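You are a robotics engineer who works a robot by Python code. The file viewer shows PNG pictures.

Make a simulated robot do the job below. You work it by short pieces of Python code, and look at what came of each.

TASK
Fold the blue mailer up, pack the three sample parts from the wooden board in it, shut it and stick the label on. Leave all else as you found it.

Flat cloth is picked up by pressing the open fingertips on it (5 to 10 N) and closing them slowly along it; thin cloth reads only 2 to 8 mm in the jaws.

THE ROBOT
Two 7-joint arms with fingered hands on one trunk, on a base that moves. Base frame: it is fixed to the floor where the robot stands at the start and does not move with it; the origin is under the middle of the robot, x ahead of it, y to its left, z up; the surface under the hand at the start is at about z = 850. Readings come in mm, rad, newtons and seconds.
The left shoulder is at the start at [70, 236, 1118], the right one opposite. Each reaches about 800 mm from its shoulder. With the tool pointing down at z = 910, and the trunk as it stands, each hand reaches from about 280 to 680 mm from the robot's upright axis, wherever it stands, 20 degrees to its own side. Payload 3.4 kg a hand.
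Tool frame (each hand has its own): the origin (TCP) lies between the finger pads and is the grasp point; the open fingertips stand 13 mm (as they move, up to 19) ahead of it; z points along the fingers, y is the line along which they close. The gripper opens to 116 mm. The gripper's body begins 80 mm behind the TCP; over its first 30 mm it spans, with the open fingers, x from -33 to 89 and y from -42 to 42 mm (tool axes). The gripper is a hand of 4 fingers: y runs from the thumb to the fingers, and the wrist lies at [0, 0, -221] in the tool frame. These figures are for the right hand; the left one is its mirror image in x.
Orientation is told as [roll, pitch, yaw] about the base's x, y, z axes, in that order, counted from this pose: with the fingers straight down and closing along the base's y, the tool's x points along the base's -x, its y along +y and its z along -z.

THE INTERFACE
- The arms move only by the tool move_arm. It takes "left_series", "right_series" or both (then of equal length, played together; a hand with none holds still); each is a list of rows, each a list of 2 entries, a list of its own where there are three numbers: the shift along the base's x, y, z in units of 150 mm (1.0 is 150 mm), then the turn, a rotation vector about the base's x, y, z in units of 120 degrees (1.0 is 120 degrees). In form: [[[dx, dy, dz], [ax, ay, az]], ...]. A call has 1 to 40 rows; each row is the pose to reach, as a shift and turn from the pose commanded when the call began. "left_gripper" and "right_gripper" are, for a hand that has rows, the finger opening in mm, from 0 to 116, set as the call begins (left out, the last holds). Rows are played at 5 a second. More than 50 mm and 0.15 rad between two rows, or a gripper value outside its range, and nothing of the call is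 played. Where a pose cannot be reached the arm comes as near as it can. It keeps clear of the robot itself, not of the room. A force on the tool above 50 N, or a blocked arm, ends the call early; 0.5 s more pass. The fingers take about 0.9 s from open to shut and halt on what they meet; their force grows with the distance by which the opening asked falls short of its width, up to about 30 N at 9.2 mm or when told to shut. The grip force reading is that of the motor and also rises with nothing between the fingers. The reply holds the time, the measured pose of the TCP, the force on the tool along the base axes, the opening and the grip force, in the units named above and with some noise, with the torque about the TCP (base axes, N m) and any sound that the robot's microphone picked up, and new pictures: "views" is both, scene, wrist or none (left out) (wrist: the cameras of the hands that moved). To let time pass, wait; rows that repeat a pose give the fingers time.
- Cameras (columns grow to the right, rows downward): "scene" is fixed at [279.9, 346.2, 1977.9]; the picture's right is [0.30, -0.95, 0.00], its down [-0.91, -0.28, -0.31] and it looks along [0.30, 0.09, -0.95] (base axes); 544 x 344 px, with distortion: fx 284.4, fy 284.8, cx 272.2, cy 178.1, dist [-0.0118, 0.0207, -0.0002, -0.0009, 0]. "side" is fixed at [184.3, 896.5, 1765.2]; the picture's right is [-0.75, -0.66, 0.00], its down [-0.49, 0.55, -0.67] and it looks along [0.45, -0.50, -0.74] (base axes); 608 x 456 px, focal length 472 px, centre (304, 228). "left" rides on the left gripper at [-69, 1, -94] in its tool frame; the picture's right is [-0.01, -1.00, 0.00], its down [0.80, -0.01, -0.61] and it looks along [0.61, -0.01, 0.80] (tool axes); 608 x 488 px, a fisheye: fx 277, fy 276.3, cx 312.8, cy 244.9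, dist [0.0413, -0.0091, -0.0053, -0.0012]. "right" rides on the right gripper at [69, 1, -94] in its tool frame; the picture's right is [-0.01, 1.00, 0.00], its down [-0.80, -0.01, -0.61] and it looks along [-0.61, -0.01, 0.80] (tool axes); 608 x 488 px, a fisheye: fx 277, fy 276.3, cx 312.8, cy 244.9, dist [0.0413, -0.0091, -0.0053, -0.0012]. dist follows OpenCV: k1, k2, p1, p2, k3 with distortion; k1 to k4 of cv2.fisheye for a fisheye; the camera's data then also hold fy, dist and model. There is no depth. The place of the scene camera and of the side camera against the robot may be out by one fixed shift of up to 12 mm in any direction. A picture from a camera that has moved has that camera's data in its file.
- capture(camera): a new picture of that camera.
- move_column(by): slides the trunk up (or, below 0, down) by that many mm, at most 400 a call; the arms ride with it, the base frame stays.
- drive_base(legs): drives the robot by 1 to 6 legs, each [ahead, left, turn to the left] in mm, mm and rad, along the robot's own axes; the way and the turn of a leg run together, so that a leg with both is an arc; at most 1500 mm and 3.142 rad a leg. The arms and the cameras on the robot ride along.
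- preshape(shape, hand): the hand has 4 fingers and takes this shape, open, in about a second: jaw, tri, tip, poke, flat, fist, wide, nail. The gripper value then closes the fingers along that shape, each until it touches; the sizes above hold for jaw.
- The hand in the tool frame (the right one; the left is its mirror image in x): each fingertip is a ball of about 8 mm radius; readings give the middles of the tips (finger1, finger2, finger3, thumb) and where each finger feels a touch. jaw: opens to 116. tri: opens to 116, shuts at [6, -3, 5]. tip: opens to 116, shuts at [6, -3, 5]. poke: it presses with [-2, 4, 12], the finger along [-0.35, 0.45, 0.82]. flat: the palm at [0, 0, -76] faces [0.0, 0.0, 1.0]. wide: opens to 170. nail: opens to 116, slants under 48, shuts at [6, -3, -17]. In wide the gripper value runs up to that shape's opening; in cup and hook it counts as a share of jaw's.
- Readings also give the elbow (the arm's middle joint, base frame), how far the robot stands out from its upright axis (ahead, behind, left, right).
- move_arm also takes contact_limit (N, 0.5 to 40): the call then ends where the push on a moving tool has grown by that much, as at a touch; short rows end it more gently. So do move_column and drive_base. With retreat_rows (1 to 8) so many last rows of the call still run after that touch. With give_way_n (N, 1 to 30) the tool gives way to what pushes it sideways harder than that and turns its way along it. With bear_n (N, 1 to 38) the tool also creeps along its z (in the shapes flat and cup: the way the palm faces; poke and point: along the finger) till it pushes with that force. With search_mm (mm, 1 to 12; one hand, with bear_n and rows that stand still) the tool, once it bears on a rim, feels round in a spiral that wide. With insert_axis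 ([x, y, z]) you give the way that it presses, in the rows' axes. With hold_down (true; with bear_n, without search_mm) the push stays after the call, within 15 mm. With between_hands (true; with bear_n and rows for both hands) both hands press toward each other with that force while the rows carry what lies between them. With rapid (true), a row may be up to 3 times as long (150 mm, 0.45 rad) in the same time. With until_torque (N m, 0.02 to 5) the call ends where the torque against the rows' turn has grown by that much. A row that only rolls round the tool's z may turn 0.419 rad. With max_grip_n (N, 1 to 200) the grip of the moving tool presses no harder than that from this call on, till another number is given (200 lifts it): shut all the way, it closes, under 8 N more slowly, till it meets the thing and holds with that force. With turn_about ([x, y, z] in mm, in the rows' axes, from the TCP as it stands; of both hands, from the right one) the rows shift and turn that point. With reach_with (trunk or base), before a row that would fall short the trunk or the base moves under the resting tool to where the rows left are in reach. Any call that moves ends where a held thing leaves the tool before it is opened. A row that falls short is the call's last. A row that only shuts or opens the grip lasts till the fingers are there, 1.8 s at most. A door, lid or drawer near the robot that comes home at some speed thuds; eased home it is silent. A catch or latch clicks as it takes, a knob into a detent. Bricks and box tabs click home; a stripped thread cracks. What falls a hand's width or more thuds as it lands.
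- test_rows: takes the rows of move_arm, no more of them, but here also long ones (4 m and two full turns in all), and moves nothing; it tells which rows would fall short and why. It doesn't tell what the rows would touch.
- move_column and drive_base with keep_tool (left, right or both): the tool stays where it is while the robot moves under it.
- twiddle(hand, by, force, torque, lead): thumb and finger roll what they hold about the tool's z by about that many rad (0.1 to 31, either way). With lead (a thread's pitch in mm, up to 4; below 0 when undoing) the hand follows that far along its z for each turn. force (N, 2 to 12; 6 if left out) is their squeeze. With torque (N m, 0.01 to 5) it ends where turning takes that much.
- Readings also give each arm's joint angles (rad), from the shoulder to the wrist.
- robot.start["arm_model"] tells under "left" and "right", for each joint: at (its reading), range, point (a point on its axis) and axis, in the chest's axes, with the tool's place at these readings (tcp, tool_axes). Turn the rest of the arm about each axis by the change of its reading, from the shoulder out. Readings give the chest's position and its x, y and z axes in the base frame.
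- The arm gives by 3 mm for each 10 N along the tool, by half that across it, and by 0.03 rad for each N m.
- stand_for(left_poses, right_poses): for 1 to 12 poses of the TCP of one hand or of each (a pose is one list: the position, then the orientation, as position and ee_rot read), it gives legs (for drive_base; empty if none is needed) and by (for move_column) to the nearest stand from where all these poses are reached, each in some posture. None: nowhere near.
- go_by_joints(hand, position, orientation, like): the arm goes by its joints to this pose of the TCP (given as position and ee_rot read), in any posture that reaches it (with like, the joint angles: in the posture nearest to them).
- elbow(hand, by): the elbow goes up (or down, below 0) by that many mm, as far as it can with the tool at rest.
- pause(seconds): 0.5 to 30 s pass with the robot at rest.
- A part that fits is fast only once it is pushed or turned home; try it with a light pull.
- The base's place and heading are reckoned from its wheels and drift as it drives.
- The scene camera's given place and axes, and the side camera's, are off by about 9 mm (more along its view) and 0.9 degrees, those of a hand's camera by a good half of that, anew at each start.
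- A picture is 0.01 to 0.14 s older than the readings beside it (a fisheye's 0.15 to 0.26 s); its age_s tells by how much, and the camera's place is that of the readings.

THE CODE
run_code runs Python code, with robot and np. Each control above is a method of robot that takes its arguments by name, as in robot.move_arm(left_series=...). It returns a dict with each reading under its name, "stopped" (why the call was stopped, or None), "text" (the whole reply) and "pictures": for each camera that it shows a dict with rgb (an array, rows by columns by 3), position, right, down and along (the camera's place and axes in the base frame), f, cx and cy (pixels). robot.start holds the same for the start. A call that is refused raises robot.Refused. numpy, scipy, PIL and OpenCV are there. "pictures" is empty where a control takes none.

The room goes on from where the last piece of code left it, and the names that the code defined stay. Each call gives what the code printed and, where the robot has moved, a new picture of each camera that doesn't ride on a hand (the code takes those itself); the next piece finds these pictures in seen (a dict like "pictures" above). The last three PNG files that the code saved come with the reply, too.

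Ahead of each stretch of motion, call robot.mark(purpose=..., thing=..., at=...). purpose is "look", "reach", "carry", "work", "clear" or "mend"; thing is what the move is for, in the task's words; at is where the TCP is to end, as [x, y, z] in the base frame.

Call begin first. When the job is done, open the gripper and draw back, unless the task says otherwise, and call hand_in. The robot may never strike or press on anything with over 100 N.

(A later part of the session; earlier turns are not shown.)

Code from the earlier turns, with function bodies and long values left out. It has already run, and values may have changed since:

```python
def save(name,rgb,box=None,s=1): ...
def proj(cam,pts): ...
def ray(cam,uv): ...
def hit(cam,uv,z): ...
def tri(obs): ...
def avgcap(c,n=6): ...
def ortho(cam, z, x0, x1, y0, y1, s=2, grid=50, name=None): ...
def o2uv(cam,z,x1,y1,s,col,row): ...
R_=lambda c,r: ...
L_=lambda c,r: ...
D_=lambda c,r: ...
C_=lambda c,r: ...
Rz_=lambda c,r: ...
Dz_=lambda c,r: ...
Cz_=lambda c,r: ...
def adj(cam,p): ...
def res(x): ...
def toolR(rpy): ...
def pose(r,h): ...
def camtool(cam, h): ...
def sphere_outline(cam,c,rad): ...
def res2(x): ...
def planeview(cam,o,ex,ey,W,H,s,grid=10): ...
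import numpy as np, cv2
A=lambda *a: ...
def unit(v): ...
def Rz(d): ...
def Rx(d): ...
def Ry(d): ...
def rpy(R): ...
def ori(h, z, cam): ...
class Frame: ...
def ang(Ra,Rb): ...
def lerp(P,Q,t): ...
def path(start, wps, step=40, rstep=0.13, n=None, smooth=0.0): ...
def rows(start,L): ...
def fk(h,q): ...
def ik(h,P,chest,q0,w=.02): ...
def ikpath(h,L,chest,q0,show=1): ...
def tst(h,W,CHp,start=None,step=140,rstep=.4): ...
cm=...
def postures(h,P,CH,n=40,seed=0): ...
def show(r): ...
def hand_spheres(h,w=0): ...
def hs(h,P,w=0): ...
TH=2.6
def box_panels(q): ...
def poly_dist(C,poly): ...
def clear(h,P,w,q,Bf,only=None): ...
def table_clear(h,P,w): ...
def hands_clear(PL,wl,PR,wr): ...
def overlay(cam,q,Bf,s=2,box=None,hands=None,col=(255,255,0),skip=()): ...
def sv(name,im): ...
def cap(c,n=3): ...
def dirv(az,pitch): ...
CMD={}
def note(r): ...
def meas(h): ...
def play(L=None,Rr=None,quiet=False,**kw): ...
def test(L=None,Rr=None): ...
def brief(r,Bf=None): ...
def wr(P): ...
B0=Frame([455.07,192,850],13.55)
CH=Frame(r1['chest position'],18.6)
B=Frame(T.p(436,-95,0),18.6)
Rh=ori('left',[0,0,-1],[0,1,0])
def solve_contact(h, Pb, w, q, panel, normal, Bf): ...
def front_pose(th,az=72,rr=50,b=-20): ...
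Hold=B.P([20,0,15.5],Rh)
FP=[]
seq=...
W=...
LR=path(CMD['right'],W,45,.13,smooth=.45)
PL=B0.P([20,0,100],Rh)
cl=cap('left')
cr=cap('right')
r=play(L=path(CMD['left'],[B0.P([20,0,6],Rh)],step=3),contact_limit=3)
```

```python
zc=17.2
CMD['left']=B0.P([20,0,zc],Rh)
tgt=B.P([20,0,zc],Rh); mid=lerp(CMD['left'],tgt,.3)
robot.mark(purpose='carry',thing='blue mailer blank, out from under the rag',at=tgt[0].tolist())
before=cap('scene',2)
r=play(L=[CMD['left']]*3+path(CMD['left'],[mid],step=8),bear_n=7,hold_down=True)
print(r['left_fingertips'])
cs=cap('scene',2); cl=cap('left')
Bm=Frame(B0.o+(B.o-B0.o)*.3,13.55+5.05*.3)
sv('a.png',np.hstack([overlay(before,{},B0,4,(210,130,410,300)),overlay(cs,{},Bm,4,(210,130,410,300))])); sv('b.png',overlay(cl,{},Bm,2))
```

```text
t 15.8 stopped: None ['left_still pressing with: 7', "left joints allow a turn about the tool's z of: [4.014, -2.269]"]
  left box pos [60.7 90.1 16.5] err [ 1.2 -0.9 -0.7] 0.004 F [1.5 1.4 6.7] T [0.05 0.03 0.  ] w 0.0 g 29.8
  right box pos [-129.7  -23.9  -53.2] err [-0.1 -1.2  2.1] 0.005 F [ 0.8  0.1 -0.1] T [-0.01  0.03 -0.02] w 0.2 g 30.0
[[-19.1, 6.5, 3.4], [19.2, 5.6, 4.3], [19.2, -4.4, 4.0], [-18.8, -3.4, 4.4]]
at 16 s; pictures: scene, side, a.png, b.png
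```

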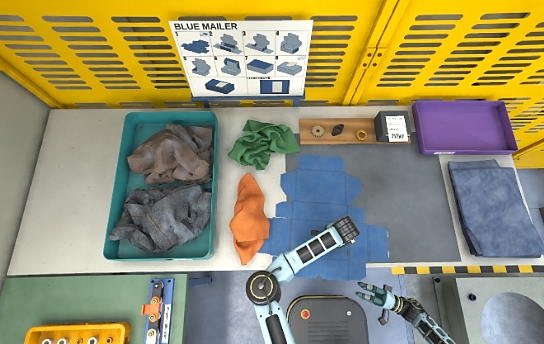

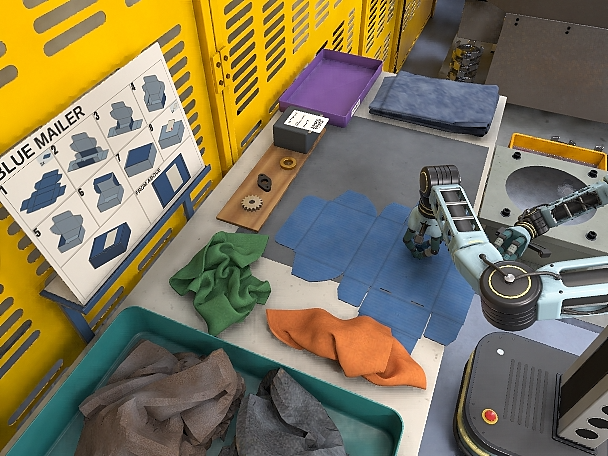

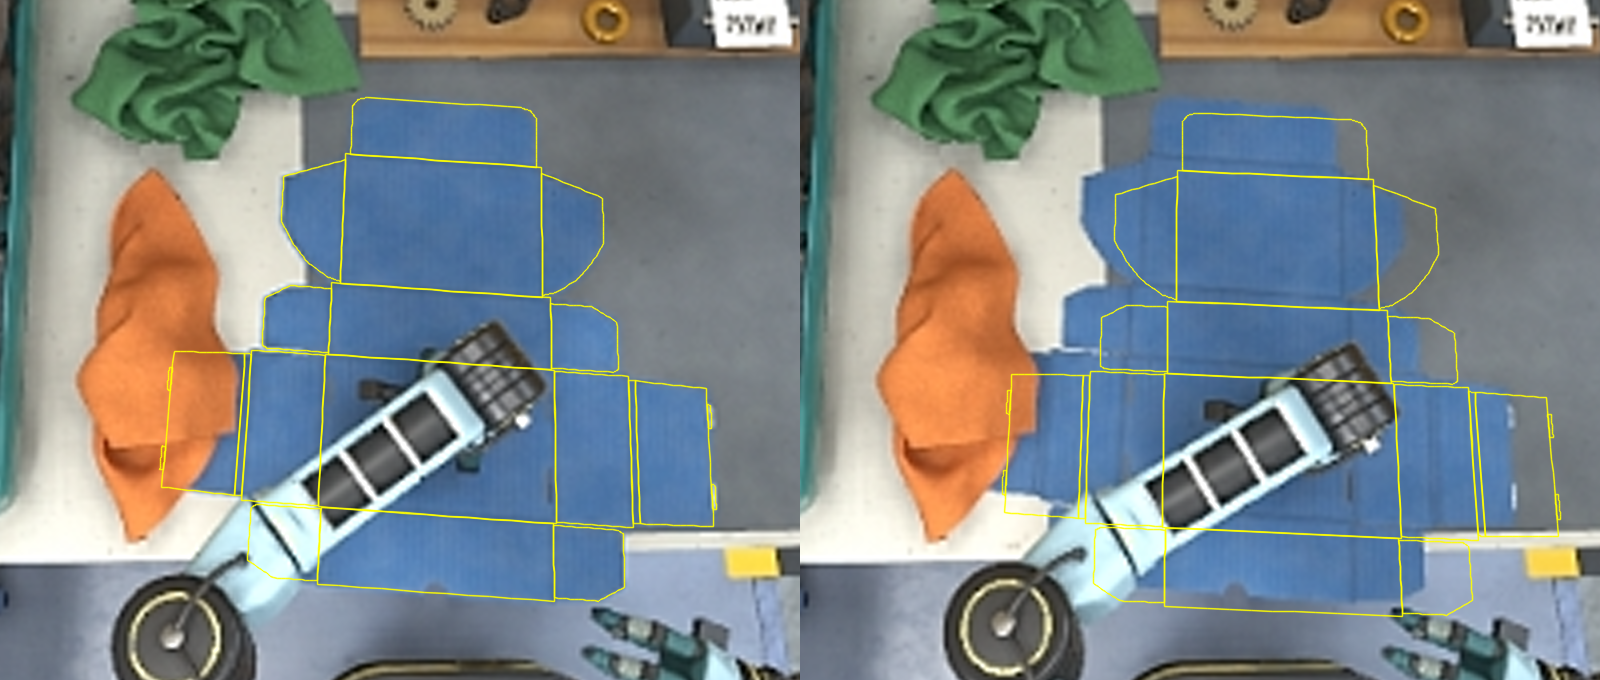

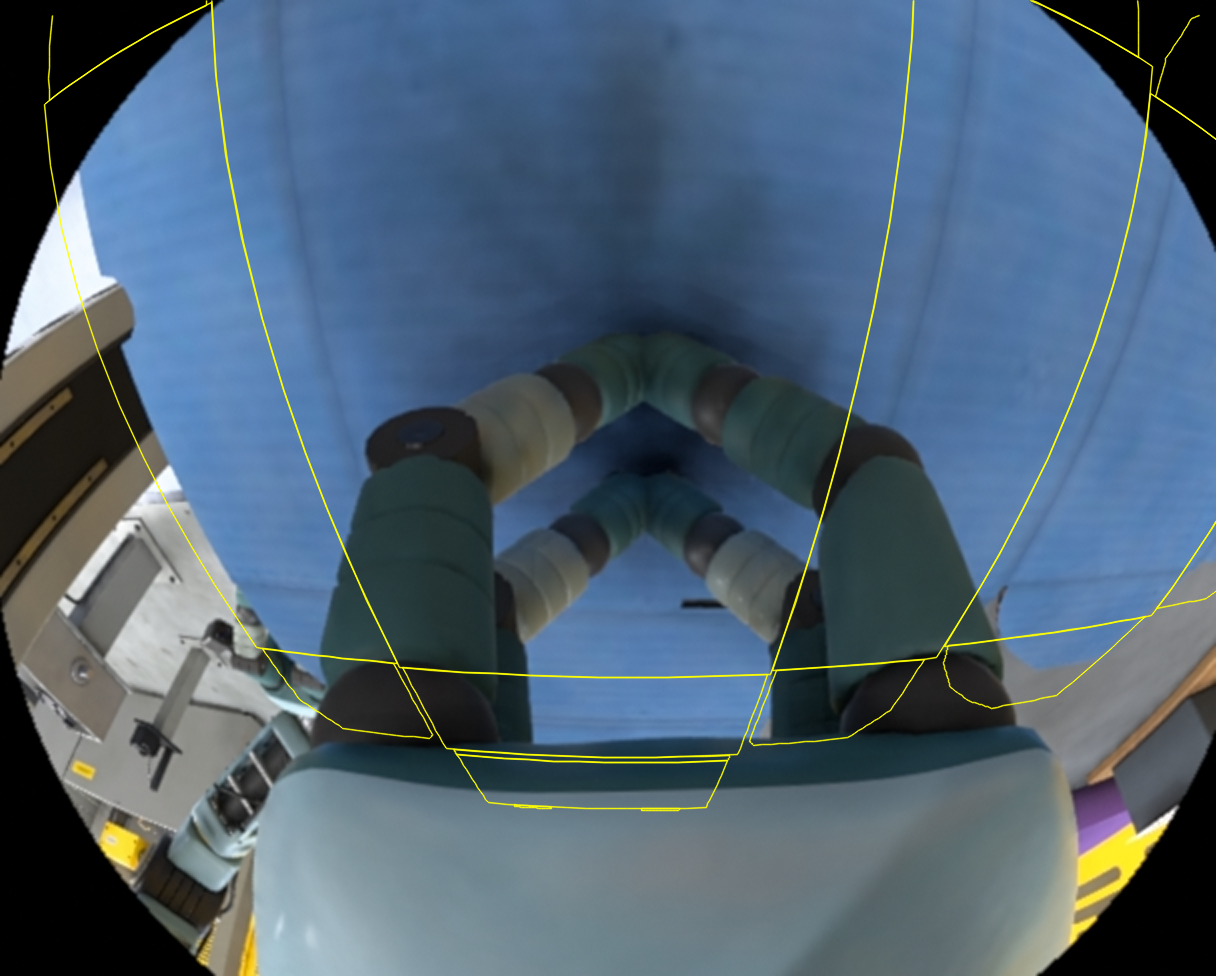

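```python
hb=B0.I(CMD['left']); print(hb[0])
CMD['left']=(A(*CMD['left'][0][:2],866.0),CMD['left'][1]); hb=B0.I(CMD['left'])
tgt=B.P(*hb); mid=lerp(CMD['left'],tgt,.2)
robot.mark(purpose='carry',thing='blue mailer blank, out from under the rag',at=tgt[0].tolist())
r=play(L=path(CMD['left'],[mid],step=7),bear_n=7,hold_down=True)
cs=cap('scene',2); cl=cap('left')
Bm=Frame(B0.o+(B.o-B0.o)*.2,13.55+5.05*.2)
sv('a.png',np.hstack([overlay(cs,{},B0,4,(210,130,410,300)),overlay(cs,{},Bm,4,(210,130,410,300))])); sv('b.png',overlay(cl,{},Bm,2))
```

```text
[  6.561 -40.358  17.2  ]
t 17.3 stopped: None ['left_still pressing with: 7', "left joints allow a turn about the tool's z of: [4.014, -2.269]"]
  left box pos [50.2 63.6 15.1] err [ 1.2 -1.2 -0.9] 0.007 F [0.1 2.6 7.1] T [-0.01 -0.04  0.04] w 0.0 g 30.9
  right box pos [-129.7  -24.   -53.1] err [-0.1 -1.3  2.2] 0.005 F [ 0.5 -0.1  0.9] T [ 0.02 -0.01  0.  ] w 0.2 g 29.8
at 17 s; pictures: scene, side, a.png, b.png
```

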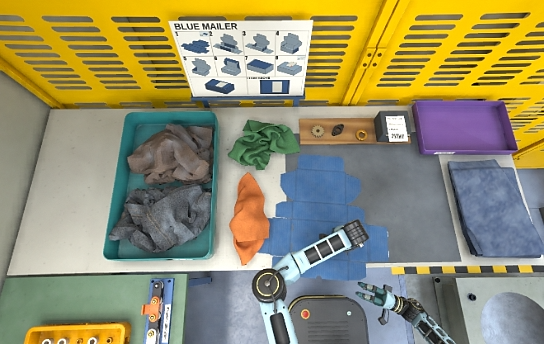

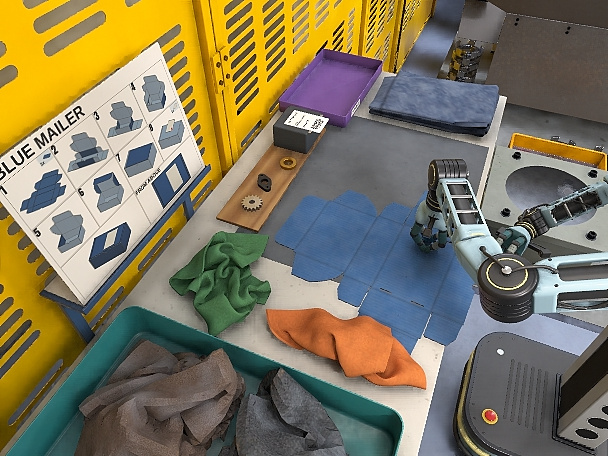

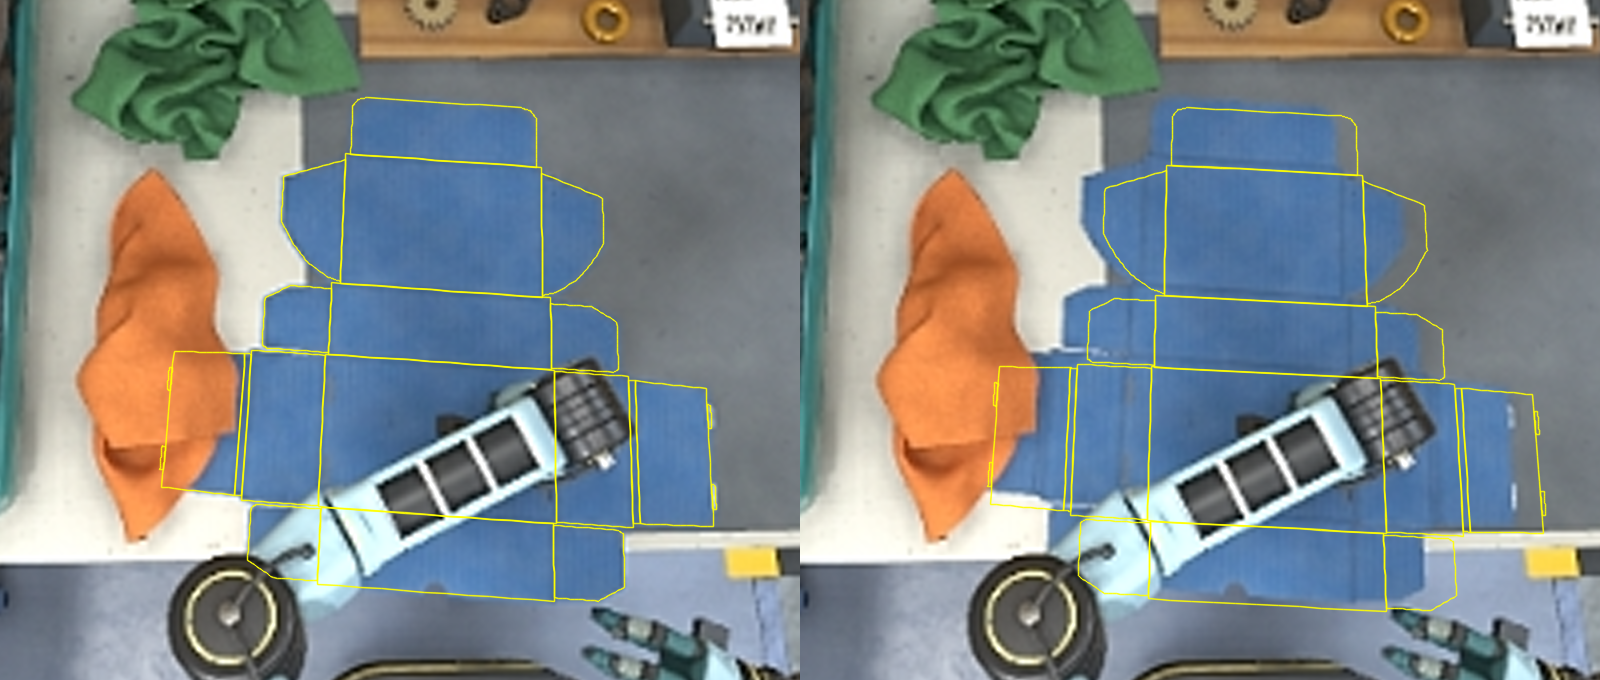

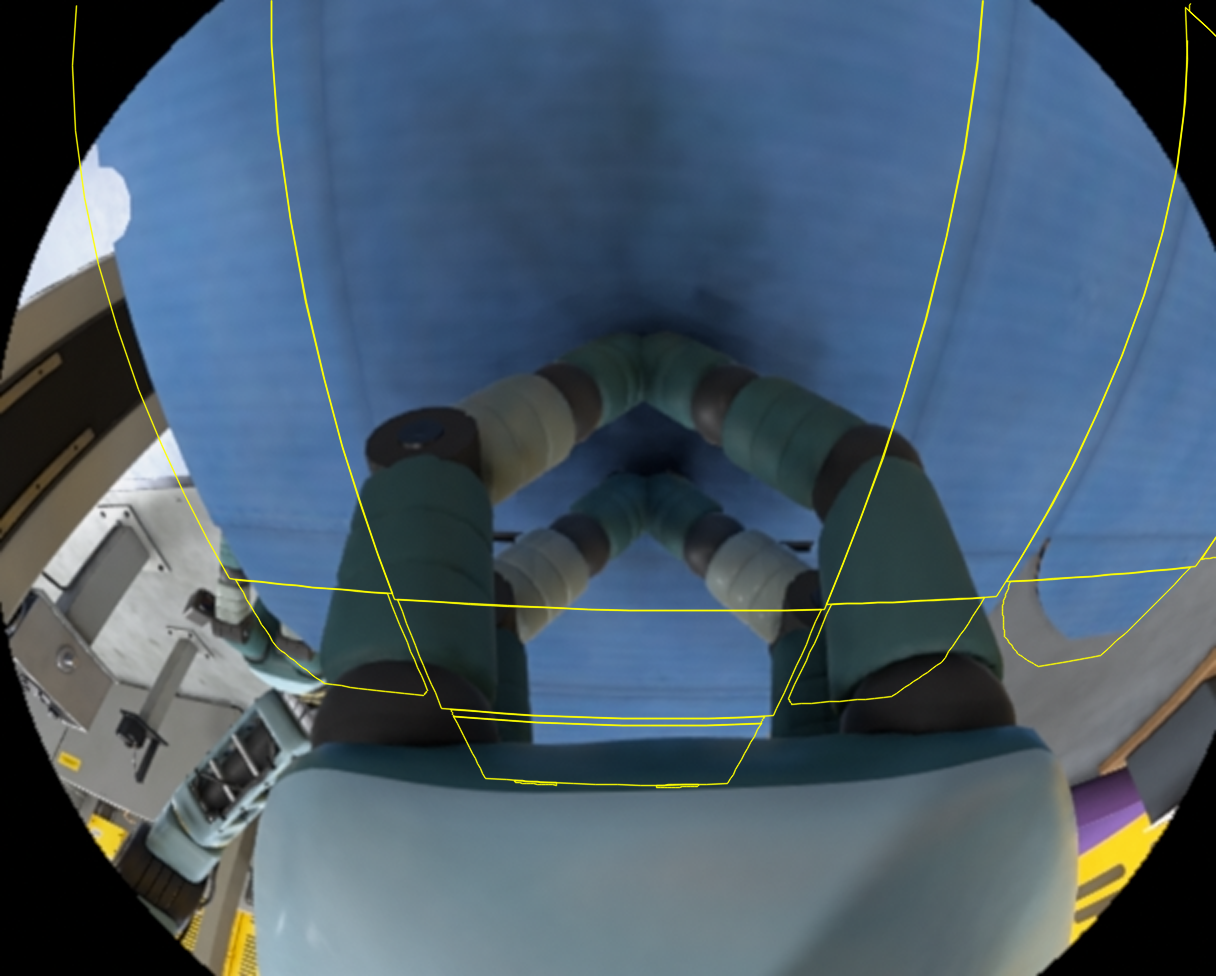

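```python
T=Frame([0,0,851.3],18.6); B0=Frame([455.07,192,851.3],13.55); B=Frame(T.p(436,-95,0),18.6)
CMD['right']=(B.p(-129.7,-23.6,-55.4),CMD['right'][1]); print(CMD['right'][0],meas('right')[0])
CMD['left']=(A(*CMD['left'][0][:2],864.0),CMD['left'][1])
Rp=ori('right',dirv(35,0),cm)
pin=(A(-125,-75,3)-5*dirv(35,0),Rp)
pre=B0.P(pin[0]-42*dirv(35,0),Rp)
LR=path(CMD['right'],[B.P([-135,10,-15],ori('right',dirv(45,-3),cm)),pre,B0.P(*pin)],20,.1,smooth=.4)
Hold=B.P([20,20,45],Rh)
LL=path(CMD['left'],[(CMD['left'][0]+A(0,0,20),CMD['left'][1]),Hold],15,smooth=.4)
for i,P in enumerate(LR): print(B0.inv(P[0]).round(),table_clear('right',P,28),min(clear('right',P,28,{},B0).values()),hands_clear(LL[min(i,len(LL)-1)],0,P,28))
test(L=LL,Rr=LR+[B.P(*pin)])
def front_pose(th,w=90,rr=46,b=-72):
    t=np.radians(th); e=A(-np.cos(t),0,np.sin(t)); n=A(-np.sin(t),0,-np.cos(t))
    az=np.interp(th,[0,60,130],[35,50,62]); pitch=np.interp(th,[0,60,90,130],[0,0,5,15])
    R=ori('right',dirv(az,pitch),cm); ys=-np.sign(R[2,1])
    tip=A(-73.2,b,TH/2)+rr*e
    P=(tip-R@A(0,ys*(w/2+8),5),R)
    C,r,tag=hs('right',P,w); S=hand_spheres('right',w); low=(S[:,1]*ys>0)&(tag>=3)&(tag<8); pl=box_panels({'F':th})['F']
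    d=60.
    while d>-10 and (poly_dist(C[low]+d*n,pl)-r[low]-TH/2).min()>0: d-=.5
    return (P[0]+d*n,R)
Hold=B.P([20,20,15.5],Rh); FP=[]
for th in range(0,131,10):
    P=front_pose(th); Pw=B.P(*P); FP.append(Pw); c=clear('right',Pw,90,{'F':th},B)
    print(th,P[0].round(),'F',c['F'],'ear',c['eFR'],'base',c['base'][0],'table',table_clear('right',Pw,90)[0],'hands',hands_clear(Hold,0,Pw,90),round(np.linalg.norm(wr(Pw)-CH.p(67,-238,0))))
test(Rr=LR+[B.P(*pin)]+FP)
```

```text
[328.13  -14.708 795.9  ] [328.3 -15.1 796.9]
[-174. -163.  -46.] (np.float64(53.7), 7) (np.float64(23.9), 7) 147.8
[-176. -156.  -36.] (np.float64(55.4), 7) (np.float64(16.4), 7) 137.6
[-177. -148.  -27.] (np.float64(57.1), 7) (np.float64(11.2), 7) 124.8
[-178. -139.  -18.] (np.float64(57.4), 7) (np.float64(10.4), 7) 112.4
[-175. -129.  -10.] (np.float64(55.2), 7) (np.float64(11.3), 7) 101.0
[-170. -116.   -4.] (np.float64(49.6), 7) (np.float64(12.1), 7) 93.9
[-160. -101.    2.] (np.float64(39.6), 7) (np.float64(12.6), 7) 81.2
[-145.  -89.    3.] (np.float64(24.0), 7) (np.float64(10.3), 5) 66.9
[-129.  -78.    3.] (np.float64(7.1), 7) (np.float64(10.0), 5) 54.6
10 rows: every row is in reach
0 [-123.  -75.   44.] F (np.float64(-0.3), 5) ear (np.float64(2.5), 4) base 27.2 table 50.3 hands 112.7 298
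10 [-124.  -75.   51.] F (np.float64(-0.3), 7) ear (np.float64(5.5), 4) base 26.5 table 50.8 hands 112.4 292
20 [-125.  -75.   58.] F (np.float64(-0.5), 7) ear (np.float64(7.9), 5) base 26.3 table 50.9 hands 111.8 286
30 [-124.  -75.   64.] F (np.float64(-0.2), 7) ear (np.float64(9.7), 5) base 26.7 table 51.0 hands 111.2 282
40 [-123.  -76.   70.] F (np.float64(-0.4), 7) ear (np.float64(10.8), 5) base 27.5 table 50.9 hands 109.3 277
50 [-121.  -76.   77.] F (np.float64(-0.0), 7) ear (np.float64(12.2), 5) base 28.8 table 51.0 hands 107.3 274
60 [-118.  -76.   83.] F (np.float64(-0.4), 7) ear (np.float64(12.5), 5) base 30.4 table 50.7 hands 104.1 272
70 [-114.  -74.   90.] F (np.float64(-0.5), 7) ear (np.float64(12.8), 5) base 32.9 table 50.8 hands 97.7 264
80 [-108.  -72.   96.] F (np.float64(-0.5), 7) ear (np.float64(12.9), 5) base 35.7 table 50.6 hands 90.6 258
90 [-101.  -70.  100.] F (np.float64(-0.4), 7) ear (np.float64(13.0), 5) base 38.7 table 50.1 hands 82.9 254
100 [-92. -68. 104.] F (np.float64(-0.2), 7) ear (np.float64(13.1), 5) base 41.9 table 49.4 hands 73.3 251
110 [-82. -65. 105.] F (np.float64(-0.4), 7) ear (np.float64(12.9), 5) base 43.9 table 48.1 hands 62.7 252
120 [-72. -63. 105.] F (np.float64(-0.1), 7) ear (np.float64(13.3), 5) base 41.2 table 46.7 hands 52.0 256
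130 [-62. -61. 102.] F (np.float64(-0.2), 7) ear (np.float64(12.6), 4) base 36.7 table 44.2 hands 40.8 264
24 rows: every row is in reach
at 17 s; pictures: scene, side
```

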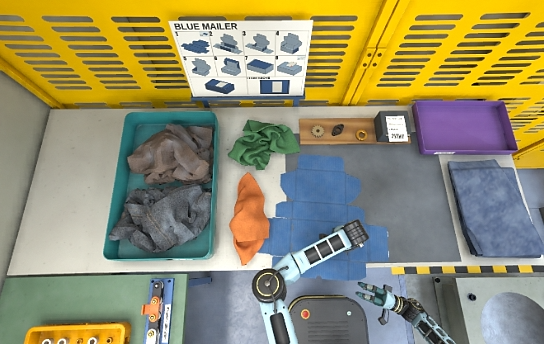

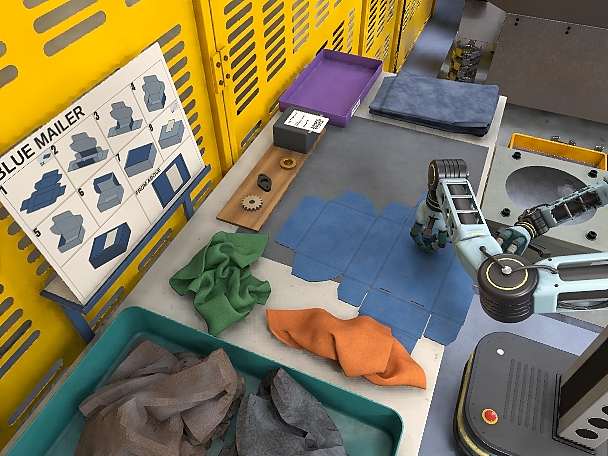

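```python
LL=path(CMD['left'],[(CMD['left'][0]+A(0,0,18),CMD['left'][1]),B.P([20,20,34],Rh)],12,smooth=.4)
robot.mark(purpose='reach',thing='front wall of the blue mailer',at=B0.p(pin[0]).tolist())
r=play(L=LL,Rr=LR,right_gripper=30)
cr=cap('right'); sv('a.png',overlay(cr,{},B0,2,hands=[('right',meas('right'),30)]))
```

```text
t 20.5 stopped: None ["left joints allow a turn about the tool's z of: [4.189, -1.92]", "right joints allow a turn about the tool's z of: [4.189, -0.349]"]
  left box pos [21.3 17.8 33.6] err [ 1.3 -2.2 -0.4] 0.002 F [-0.4  0.  -0.5] T [-0.03  0.    0.02] w 0.0 g 30.3
  right box pos [-79.8  67.5   2.9] err [-0.8  1.9 -0.1] 0.005 F [0.5 0.9 0.4] T [-0.   -0.01  0.  ] w 29.4 g 0.0
at 21 s; pictures: scene, side, a.png
```

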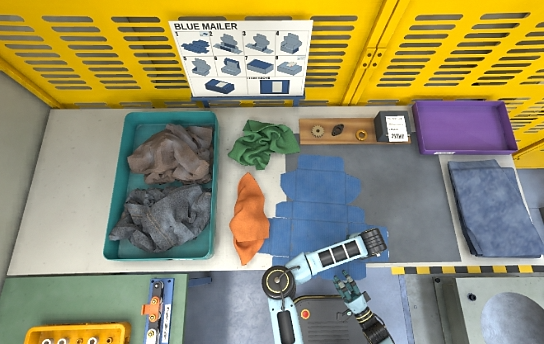

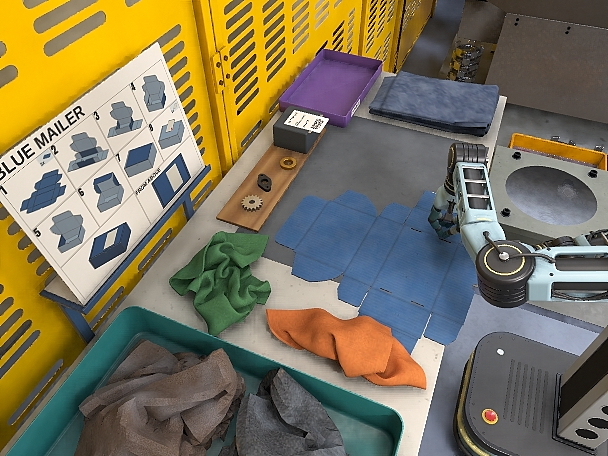

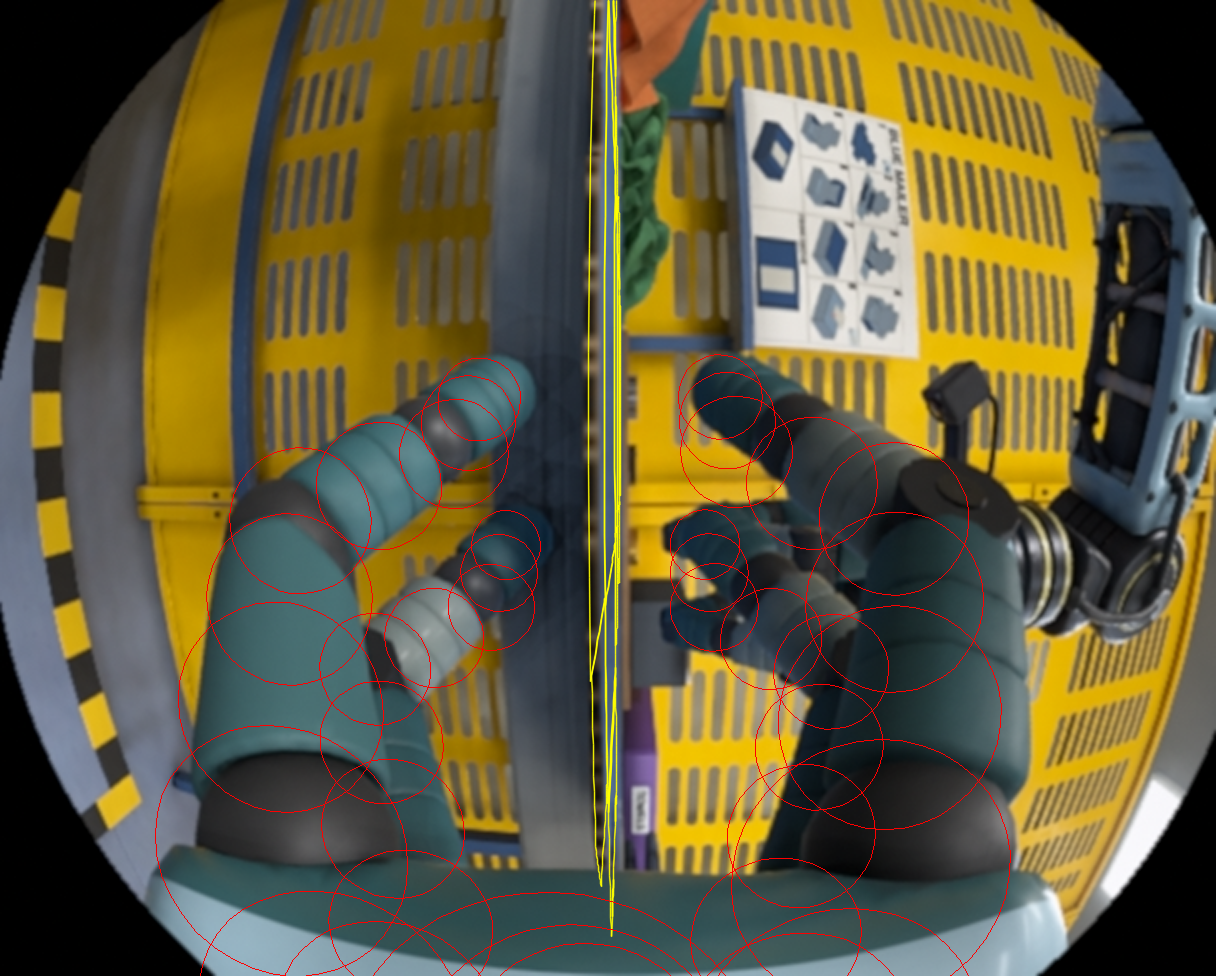

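```python
robot.mark(purpose='carry',thing='blue mailer blank, out from under the rag',at=B.p(pin[0]).tolist())
r=play(Rr=[CMD['right']],right_gripper=0,max_grip_n=18); print(r['right_fingertips'])
def Bt(t): return Frame(B0.o+(B.o-B0.o)*t,13.55+5.05*t)
r=play(Rr=[Bt(t).P(*pin) for t in np.linspace(0,.33,7)[1:]],contact_limit=12)
cs=cap('scene',2); cl=cap('left')
sv('a.png',overlay(cs,{},Bt(.33),5,(210,130,420,300))); sv('b.png',overlay(cl,{},Bt(.33),2))
```

```text
t 22.3 stopped: None ['left_mean force: [-0.01, -0.15, -0.15]', 'right_mean force: [0.09, 0.05, -0.23]', 'right_touch: [[19.0, -0.1, 4.6], [-19.0, 0.1, 3.2], [-18.5, -2.6, 3.6], [19.5, -3.1, 3.2]]', "right joints allow a turn about the tool's z of: [4.189, -0.349]"]
  left box pos [21.3 17.8 33.5] err [ 1.3 -2.2 -0.5] 0.002 F [ 0.  -0.5 -0.2] T [ 0.03 -0.    0.01] w 0.0 g 30.8
  right box pos [-79.7  67.6   2.7] err [-0.8  2.  -0.3] 0.005 F [-0.3  0.8  0.3] T [-0.02  0.01 -0.03] w 2.4 g 18.1
[[18.9, 5.5, 4.0], [-18.7, 5.0, 4.0], [-18.6, -8.0, 4.1], [19.0, -8.0, 3.1]]
t 24.8 stopped: None ['right_touch: [[19.1, -0.6, 3.3], [-19.1, -0.5, 4.2], [-19.8, -2.9, 4.2], [19.2, -3.8, 2.4]]', "right joints allow a turn about the tool's z of: [4.189, -1.571]"]
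  left box pos [21.3 17.4 33.5] err [ 1.3 -2.6 -0.5] 0.001 F [-0.7 -0.1 -0.3] T [-0.   -0.01  0.  ] w 0.0 g 29.6
  right box pos [-96.3  19.8   3.1] err [-0.7  1.6  0.1] 0.007 F [ 0.3 -0.   0.2] T [-0.03  0.02  0.03] w 2.4 g 17.8
at 25 s; pictures: scene, side, a.png, b.png
```

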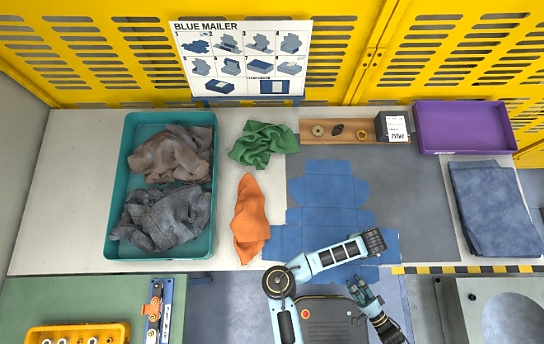

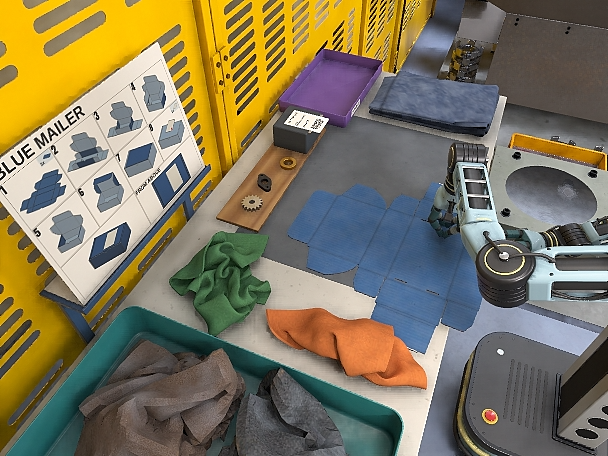

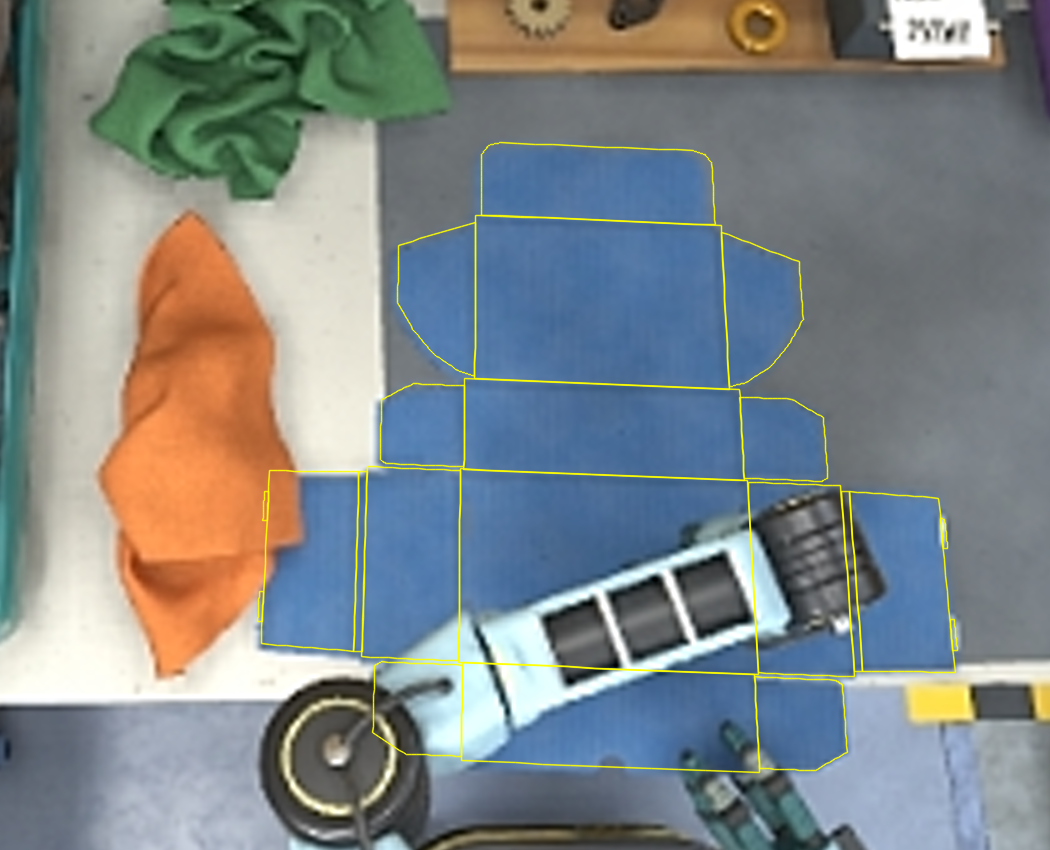

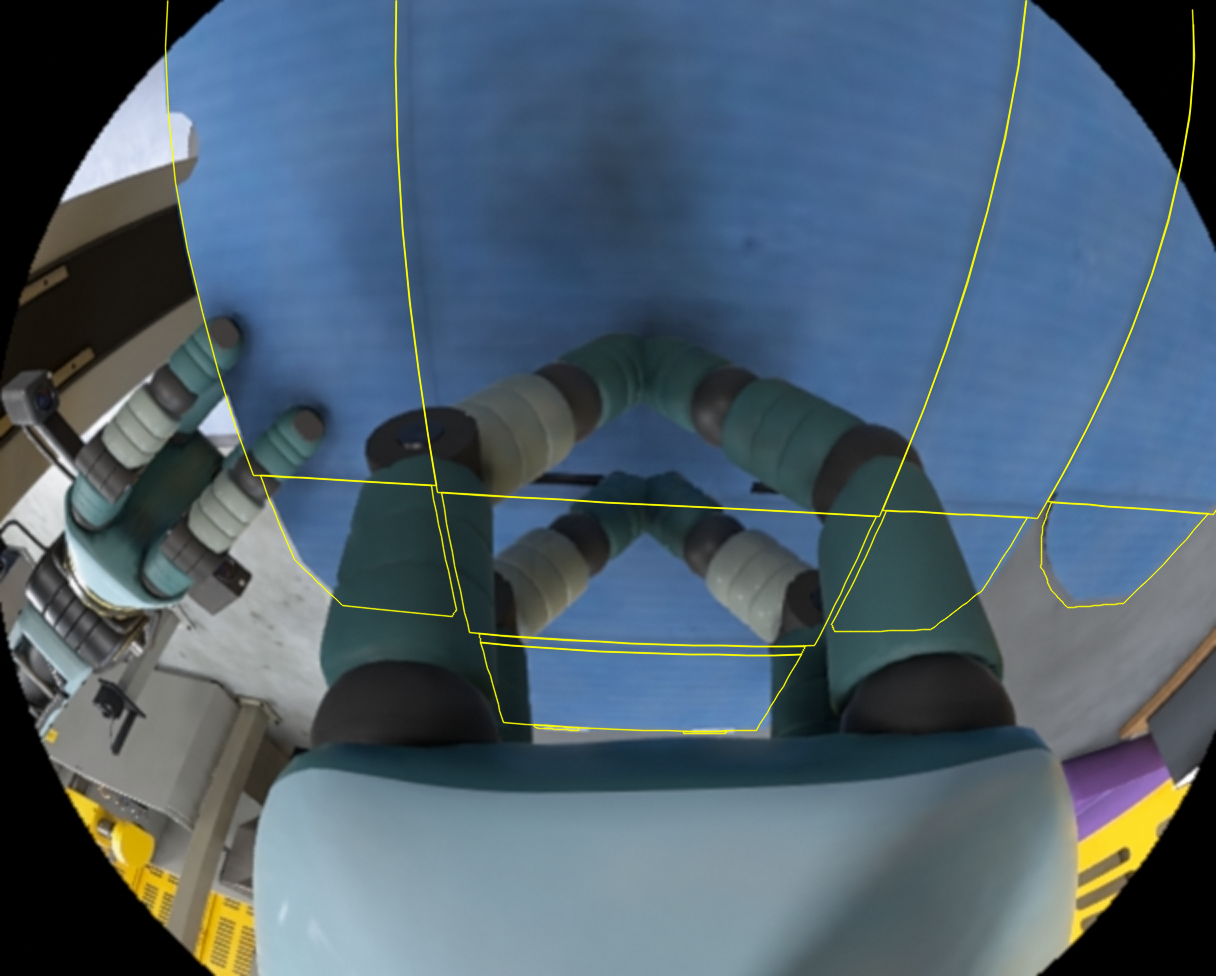

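```python
r=play(Rr=[Bt(t).P(*pin) for t in .33+.67*np.array([.1,.25,.45,.65,.82,.94,1])])
CMD['left']=(CMD['left'][0]+B.R@A(1.3,-2.2,-.5),CMD['left'][1])
robot.mark(purpose='work',thing='hold the mailer base down',at=B.p(20,20,13).tolist())
r=play(L=path(CMD['left'],[B.P([20,20,16],Rh)],n=2)+[B.P([20,20,16],Rh)]*2,bear_n=14,hold_down=True)
cs=cap('scene',2); cl=cap('left')
sv('a.png',overlay(cs,{},B,5,(210,130,440,310))); sv('b.png',overlay(cl,{},B,2))
```

```text
t 26.5 stopped: None ['right_touch: [[19.3, 0.2, 2.0], [-19.2, -0.4, 3.6], [-18.8, -2.3, 4.2], [18.6, -3.1, 3.8]]', "right joints allow a turn about the tool's z of: [3.84, -3.142]"]
  left box pos [21.5 16.6 33.8] err [ 1.5 -3.4 -0.2] 0.001 F [-0.2  0.8  0.4] T [0.01 0.01 0.  ] w 0.0 g 30.1
  right box pos [-128.7  -76.7    3.9] err [0.4 1.2 0.9] 0.003 F [-0.7  0.2 -0.9] T [-0.05  0.01  0.07] w 2.4 g 18.1
t 27.7 stopped: None ['left_mean force: [0.58, 1.37, 23.01]', 'left_still pressing with: 14', 'right_mean force: [2.75, 1.39, 0.01]', 'right_touch: [[19.3, -0.3, 2.9], [-19.1, 0.6, 3.3], [-18.1, -2.9, 4.2], [18.9, -2.6, 3.1]]', "left joints allow a turn about the tool's z of: [4.189, -2.094]"]
  left box pos [20.1 19.  14.3] err [ 0.1 -1.  -1.7] 0.008 F [ 1.1  1.  19.2] T [-0.06  0.01  0.09] w 0.0 g 30.0
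  right box pos [-128.8  -76.6    3.6] err [0.3 1.3 0.6] 0.004 F [ 2.1 -0.5  0.2] T [0.03 0.04 0.06] w 2.4 g 18.1
at 28 s; pictures: scene, side, a.png, b.png
```

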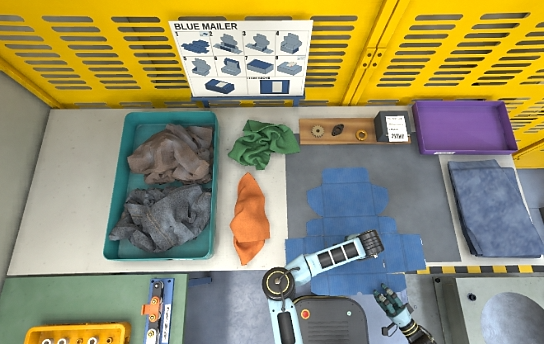

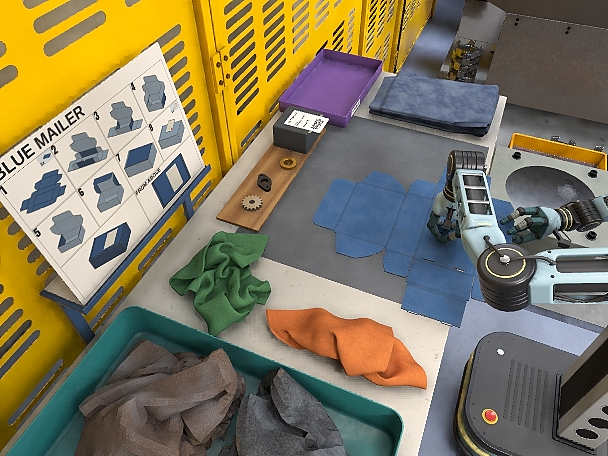

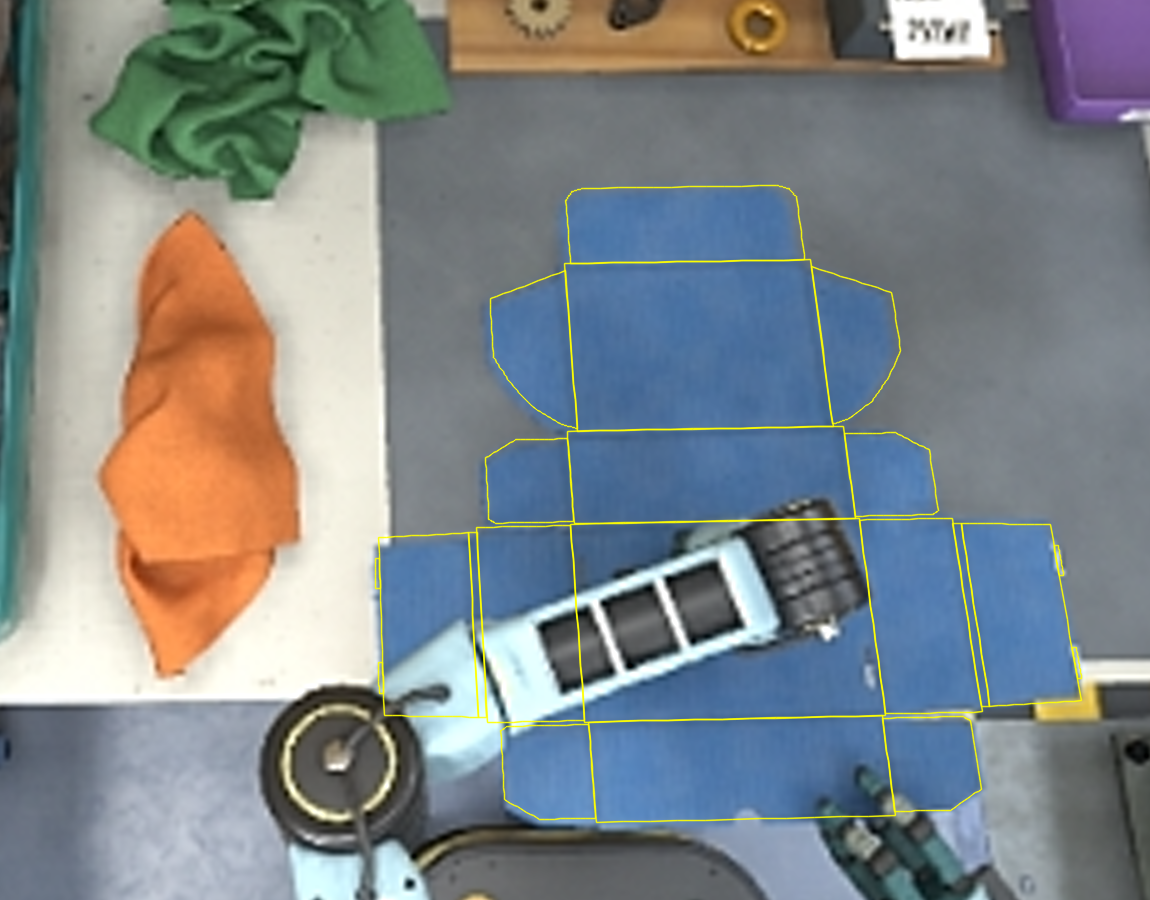

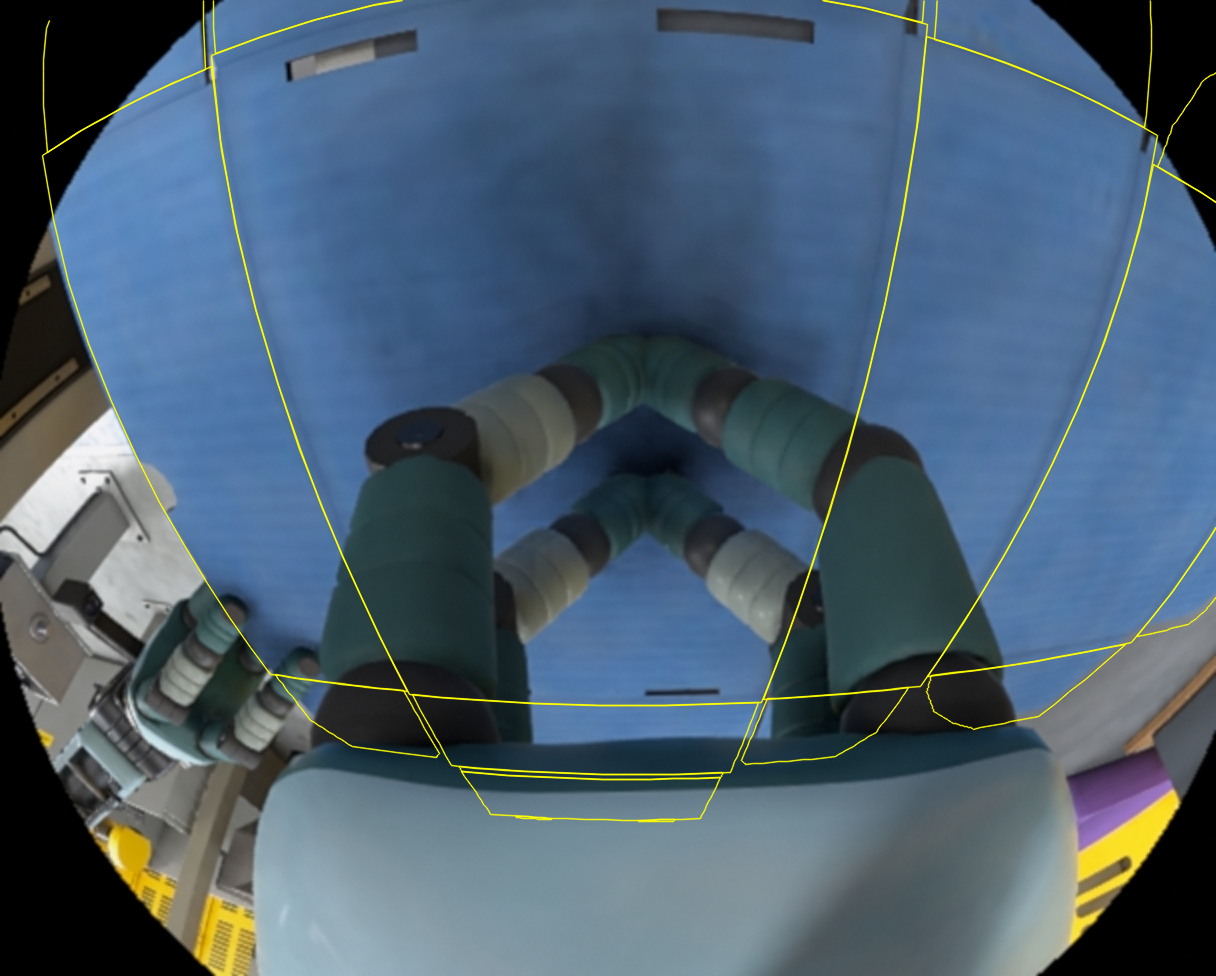

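```python
FP=[B.P(*front_pose(th)) for th in [0,15,30,45,60,72,84,95,105,112,115]]
L=path(CMD['right'],[FP[0]],n=3)+FP[1:]+[FP[-1]]*2
robot.mark(purpose='work',thing='fold the front wall of the mailer up',at=L[-1][0].tolist())
r=play(Rr=L,right_gripper=90)
cs=cap('side',2); cl=cap('left'); cr=cap('right')
q={'F':115}
sv('a.png',overlay(cr,q,B,2,hands=[])); sv('b.png',overlay(cl,q,B,2))
```

```text
t 31.2 stopped: None ['left_mean force: [3.19, 1.33, 7.96]', 'left_still pressing with: 14', 'right_mean force: [-2.91, -1.4, -2.11]', 'right_touch: [-, -, [-23.1, -50.5, 10.8], -]', "right joints allow a turn about the tool's z of: [3.491, -4.887]"]
  left box pos [20.  18.2 16.1] err [ 0.  -1.8  0.1] 0.009 F [ 2.9  0.8 11.5] T [-0.12 -0.11  0.06] w 0.0 g 29.8
  right box pos [-79.7 -65.1 104.5] err [-2.6 -0.8 -0.8] 0.002 F [-2.3 -0.4  0.5] T [-0.04  0.18 -0.05] w 88.5 g 0.1
at 31 s; pictures: scene, side, a.png, b.png
```

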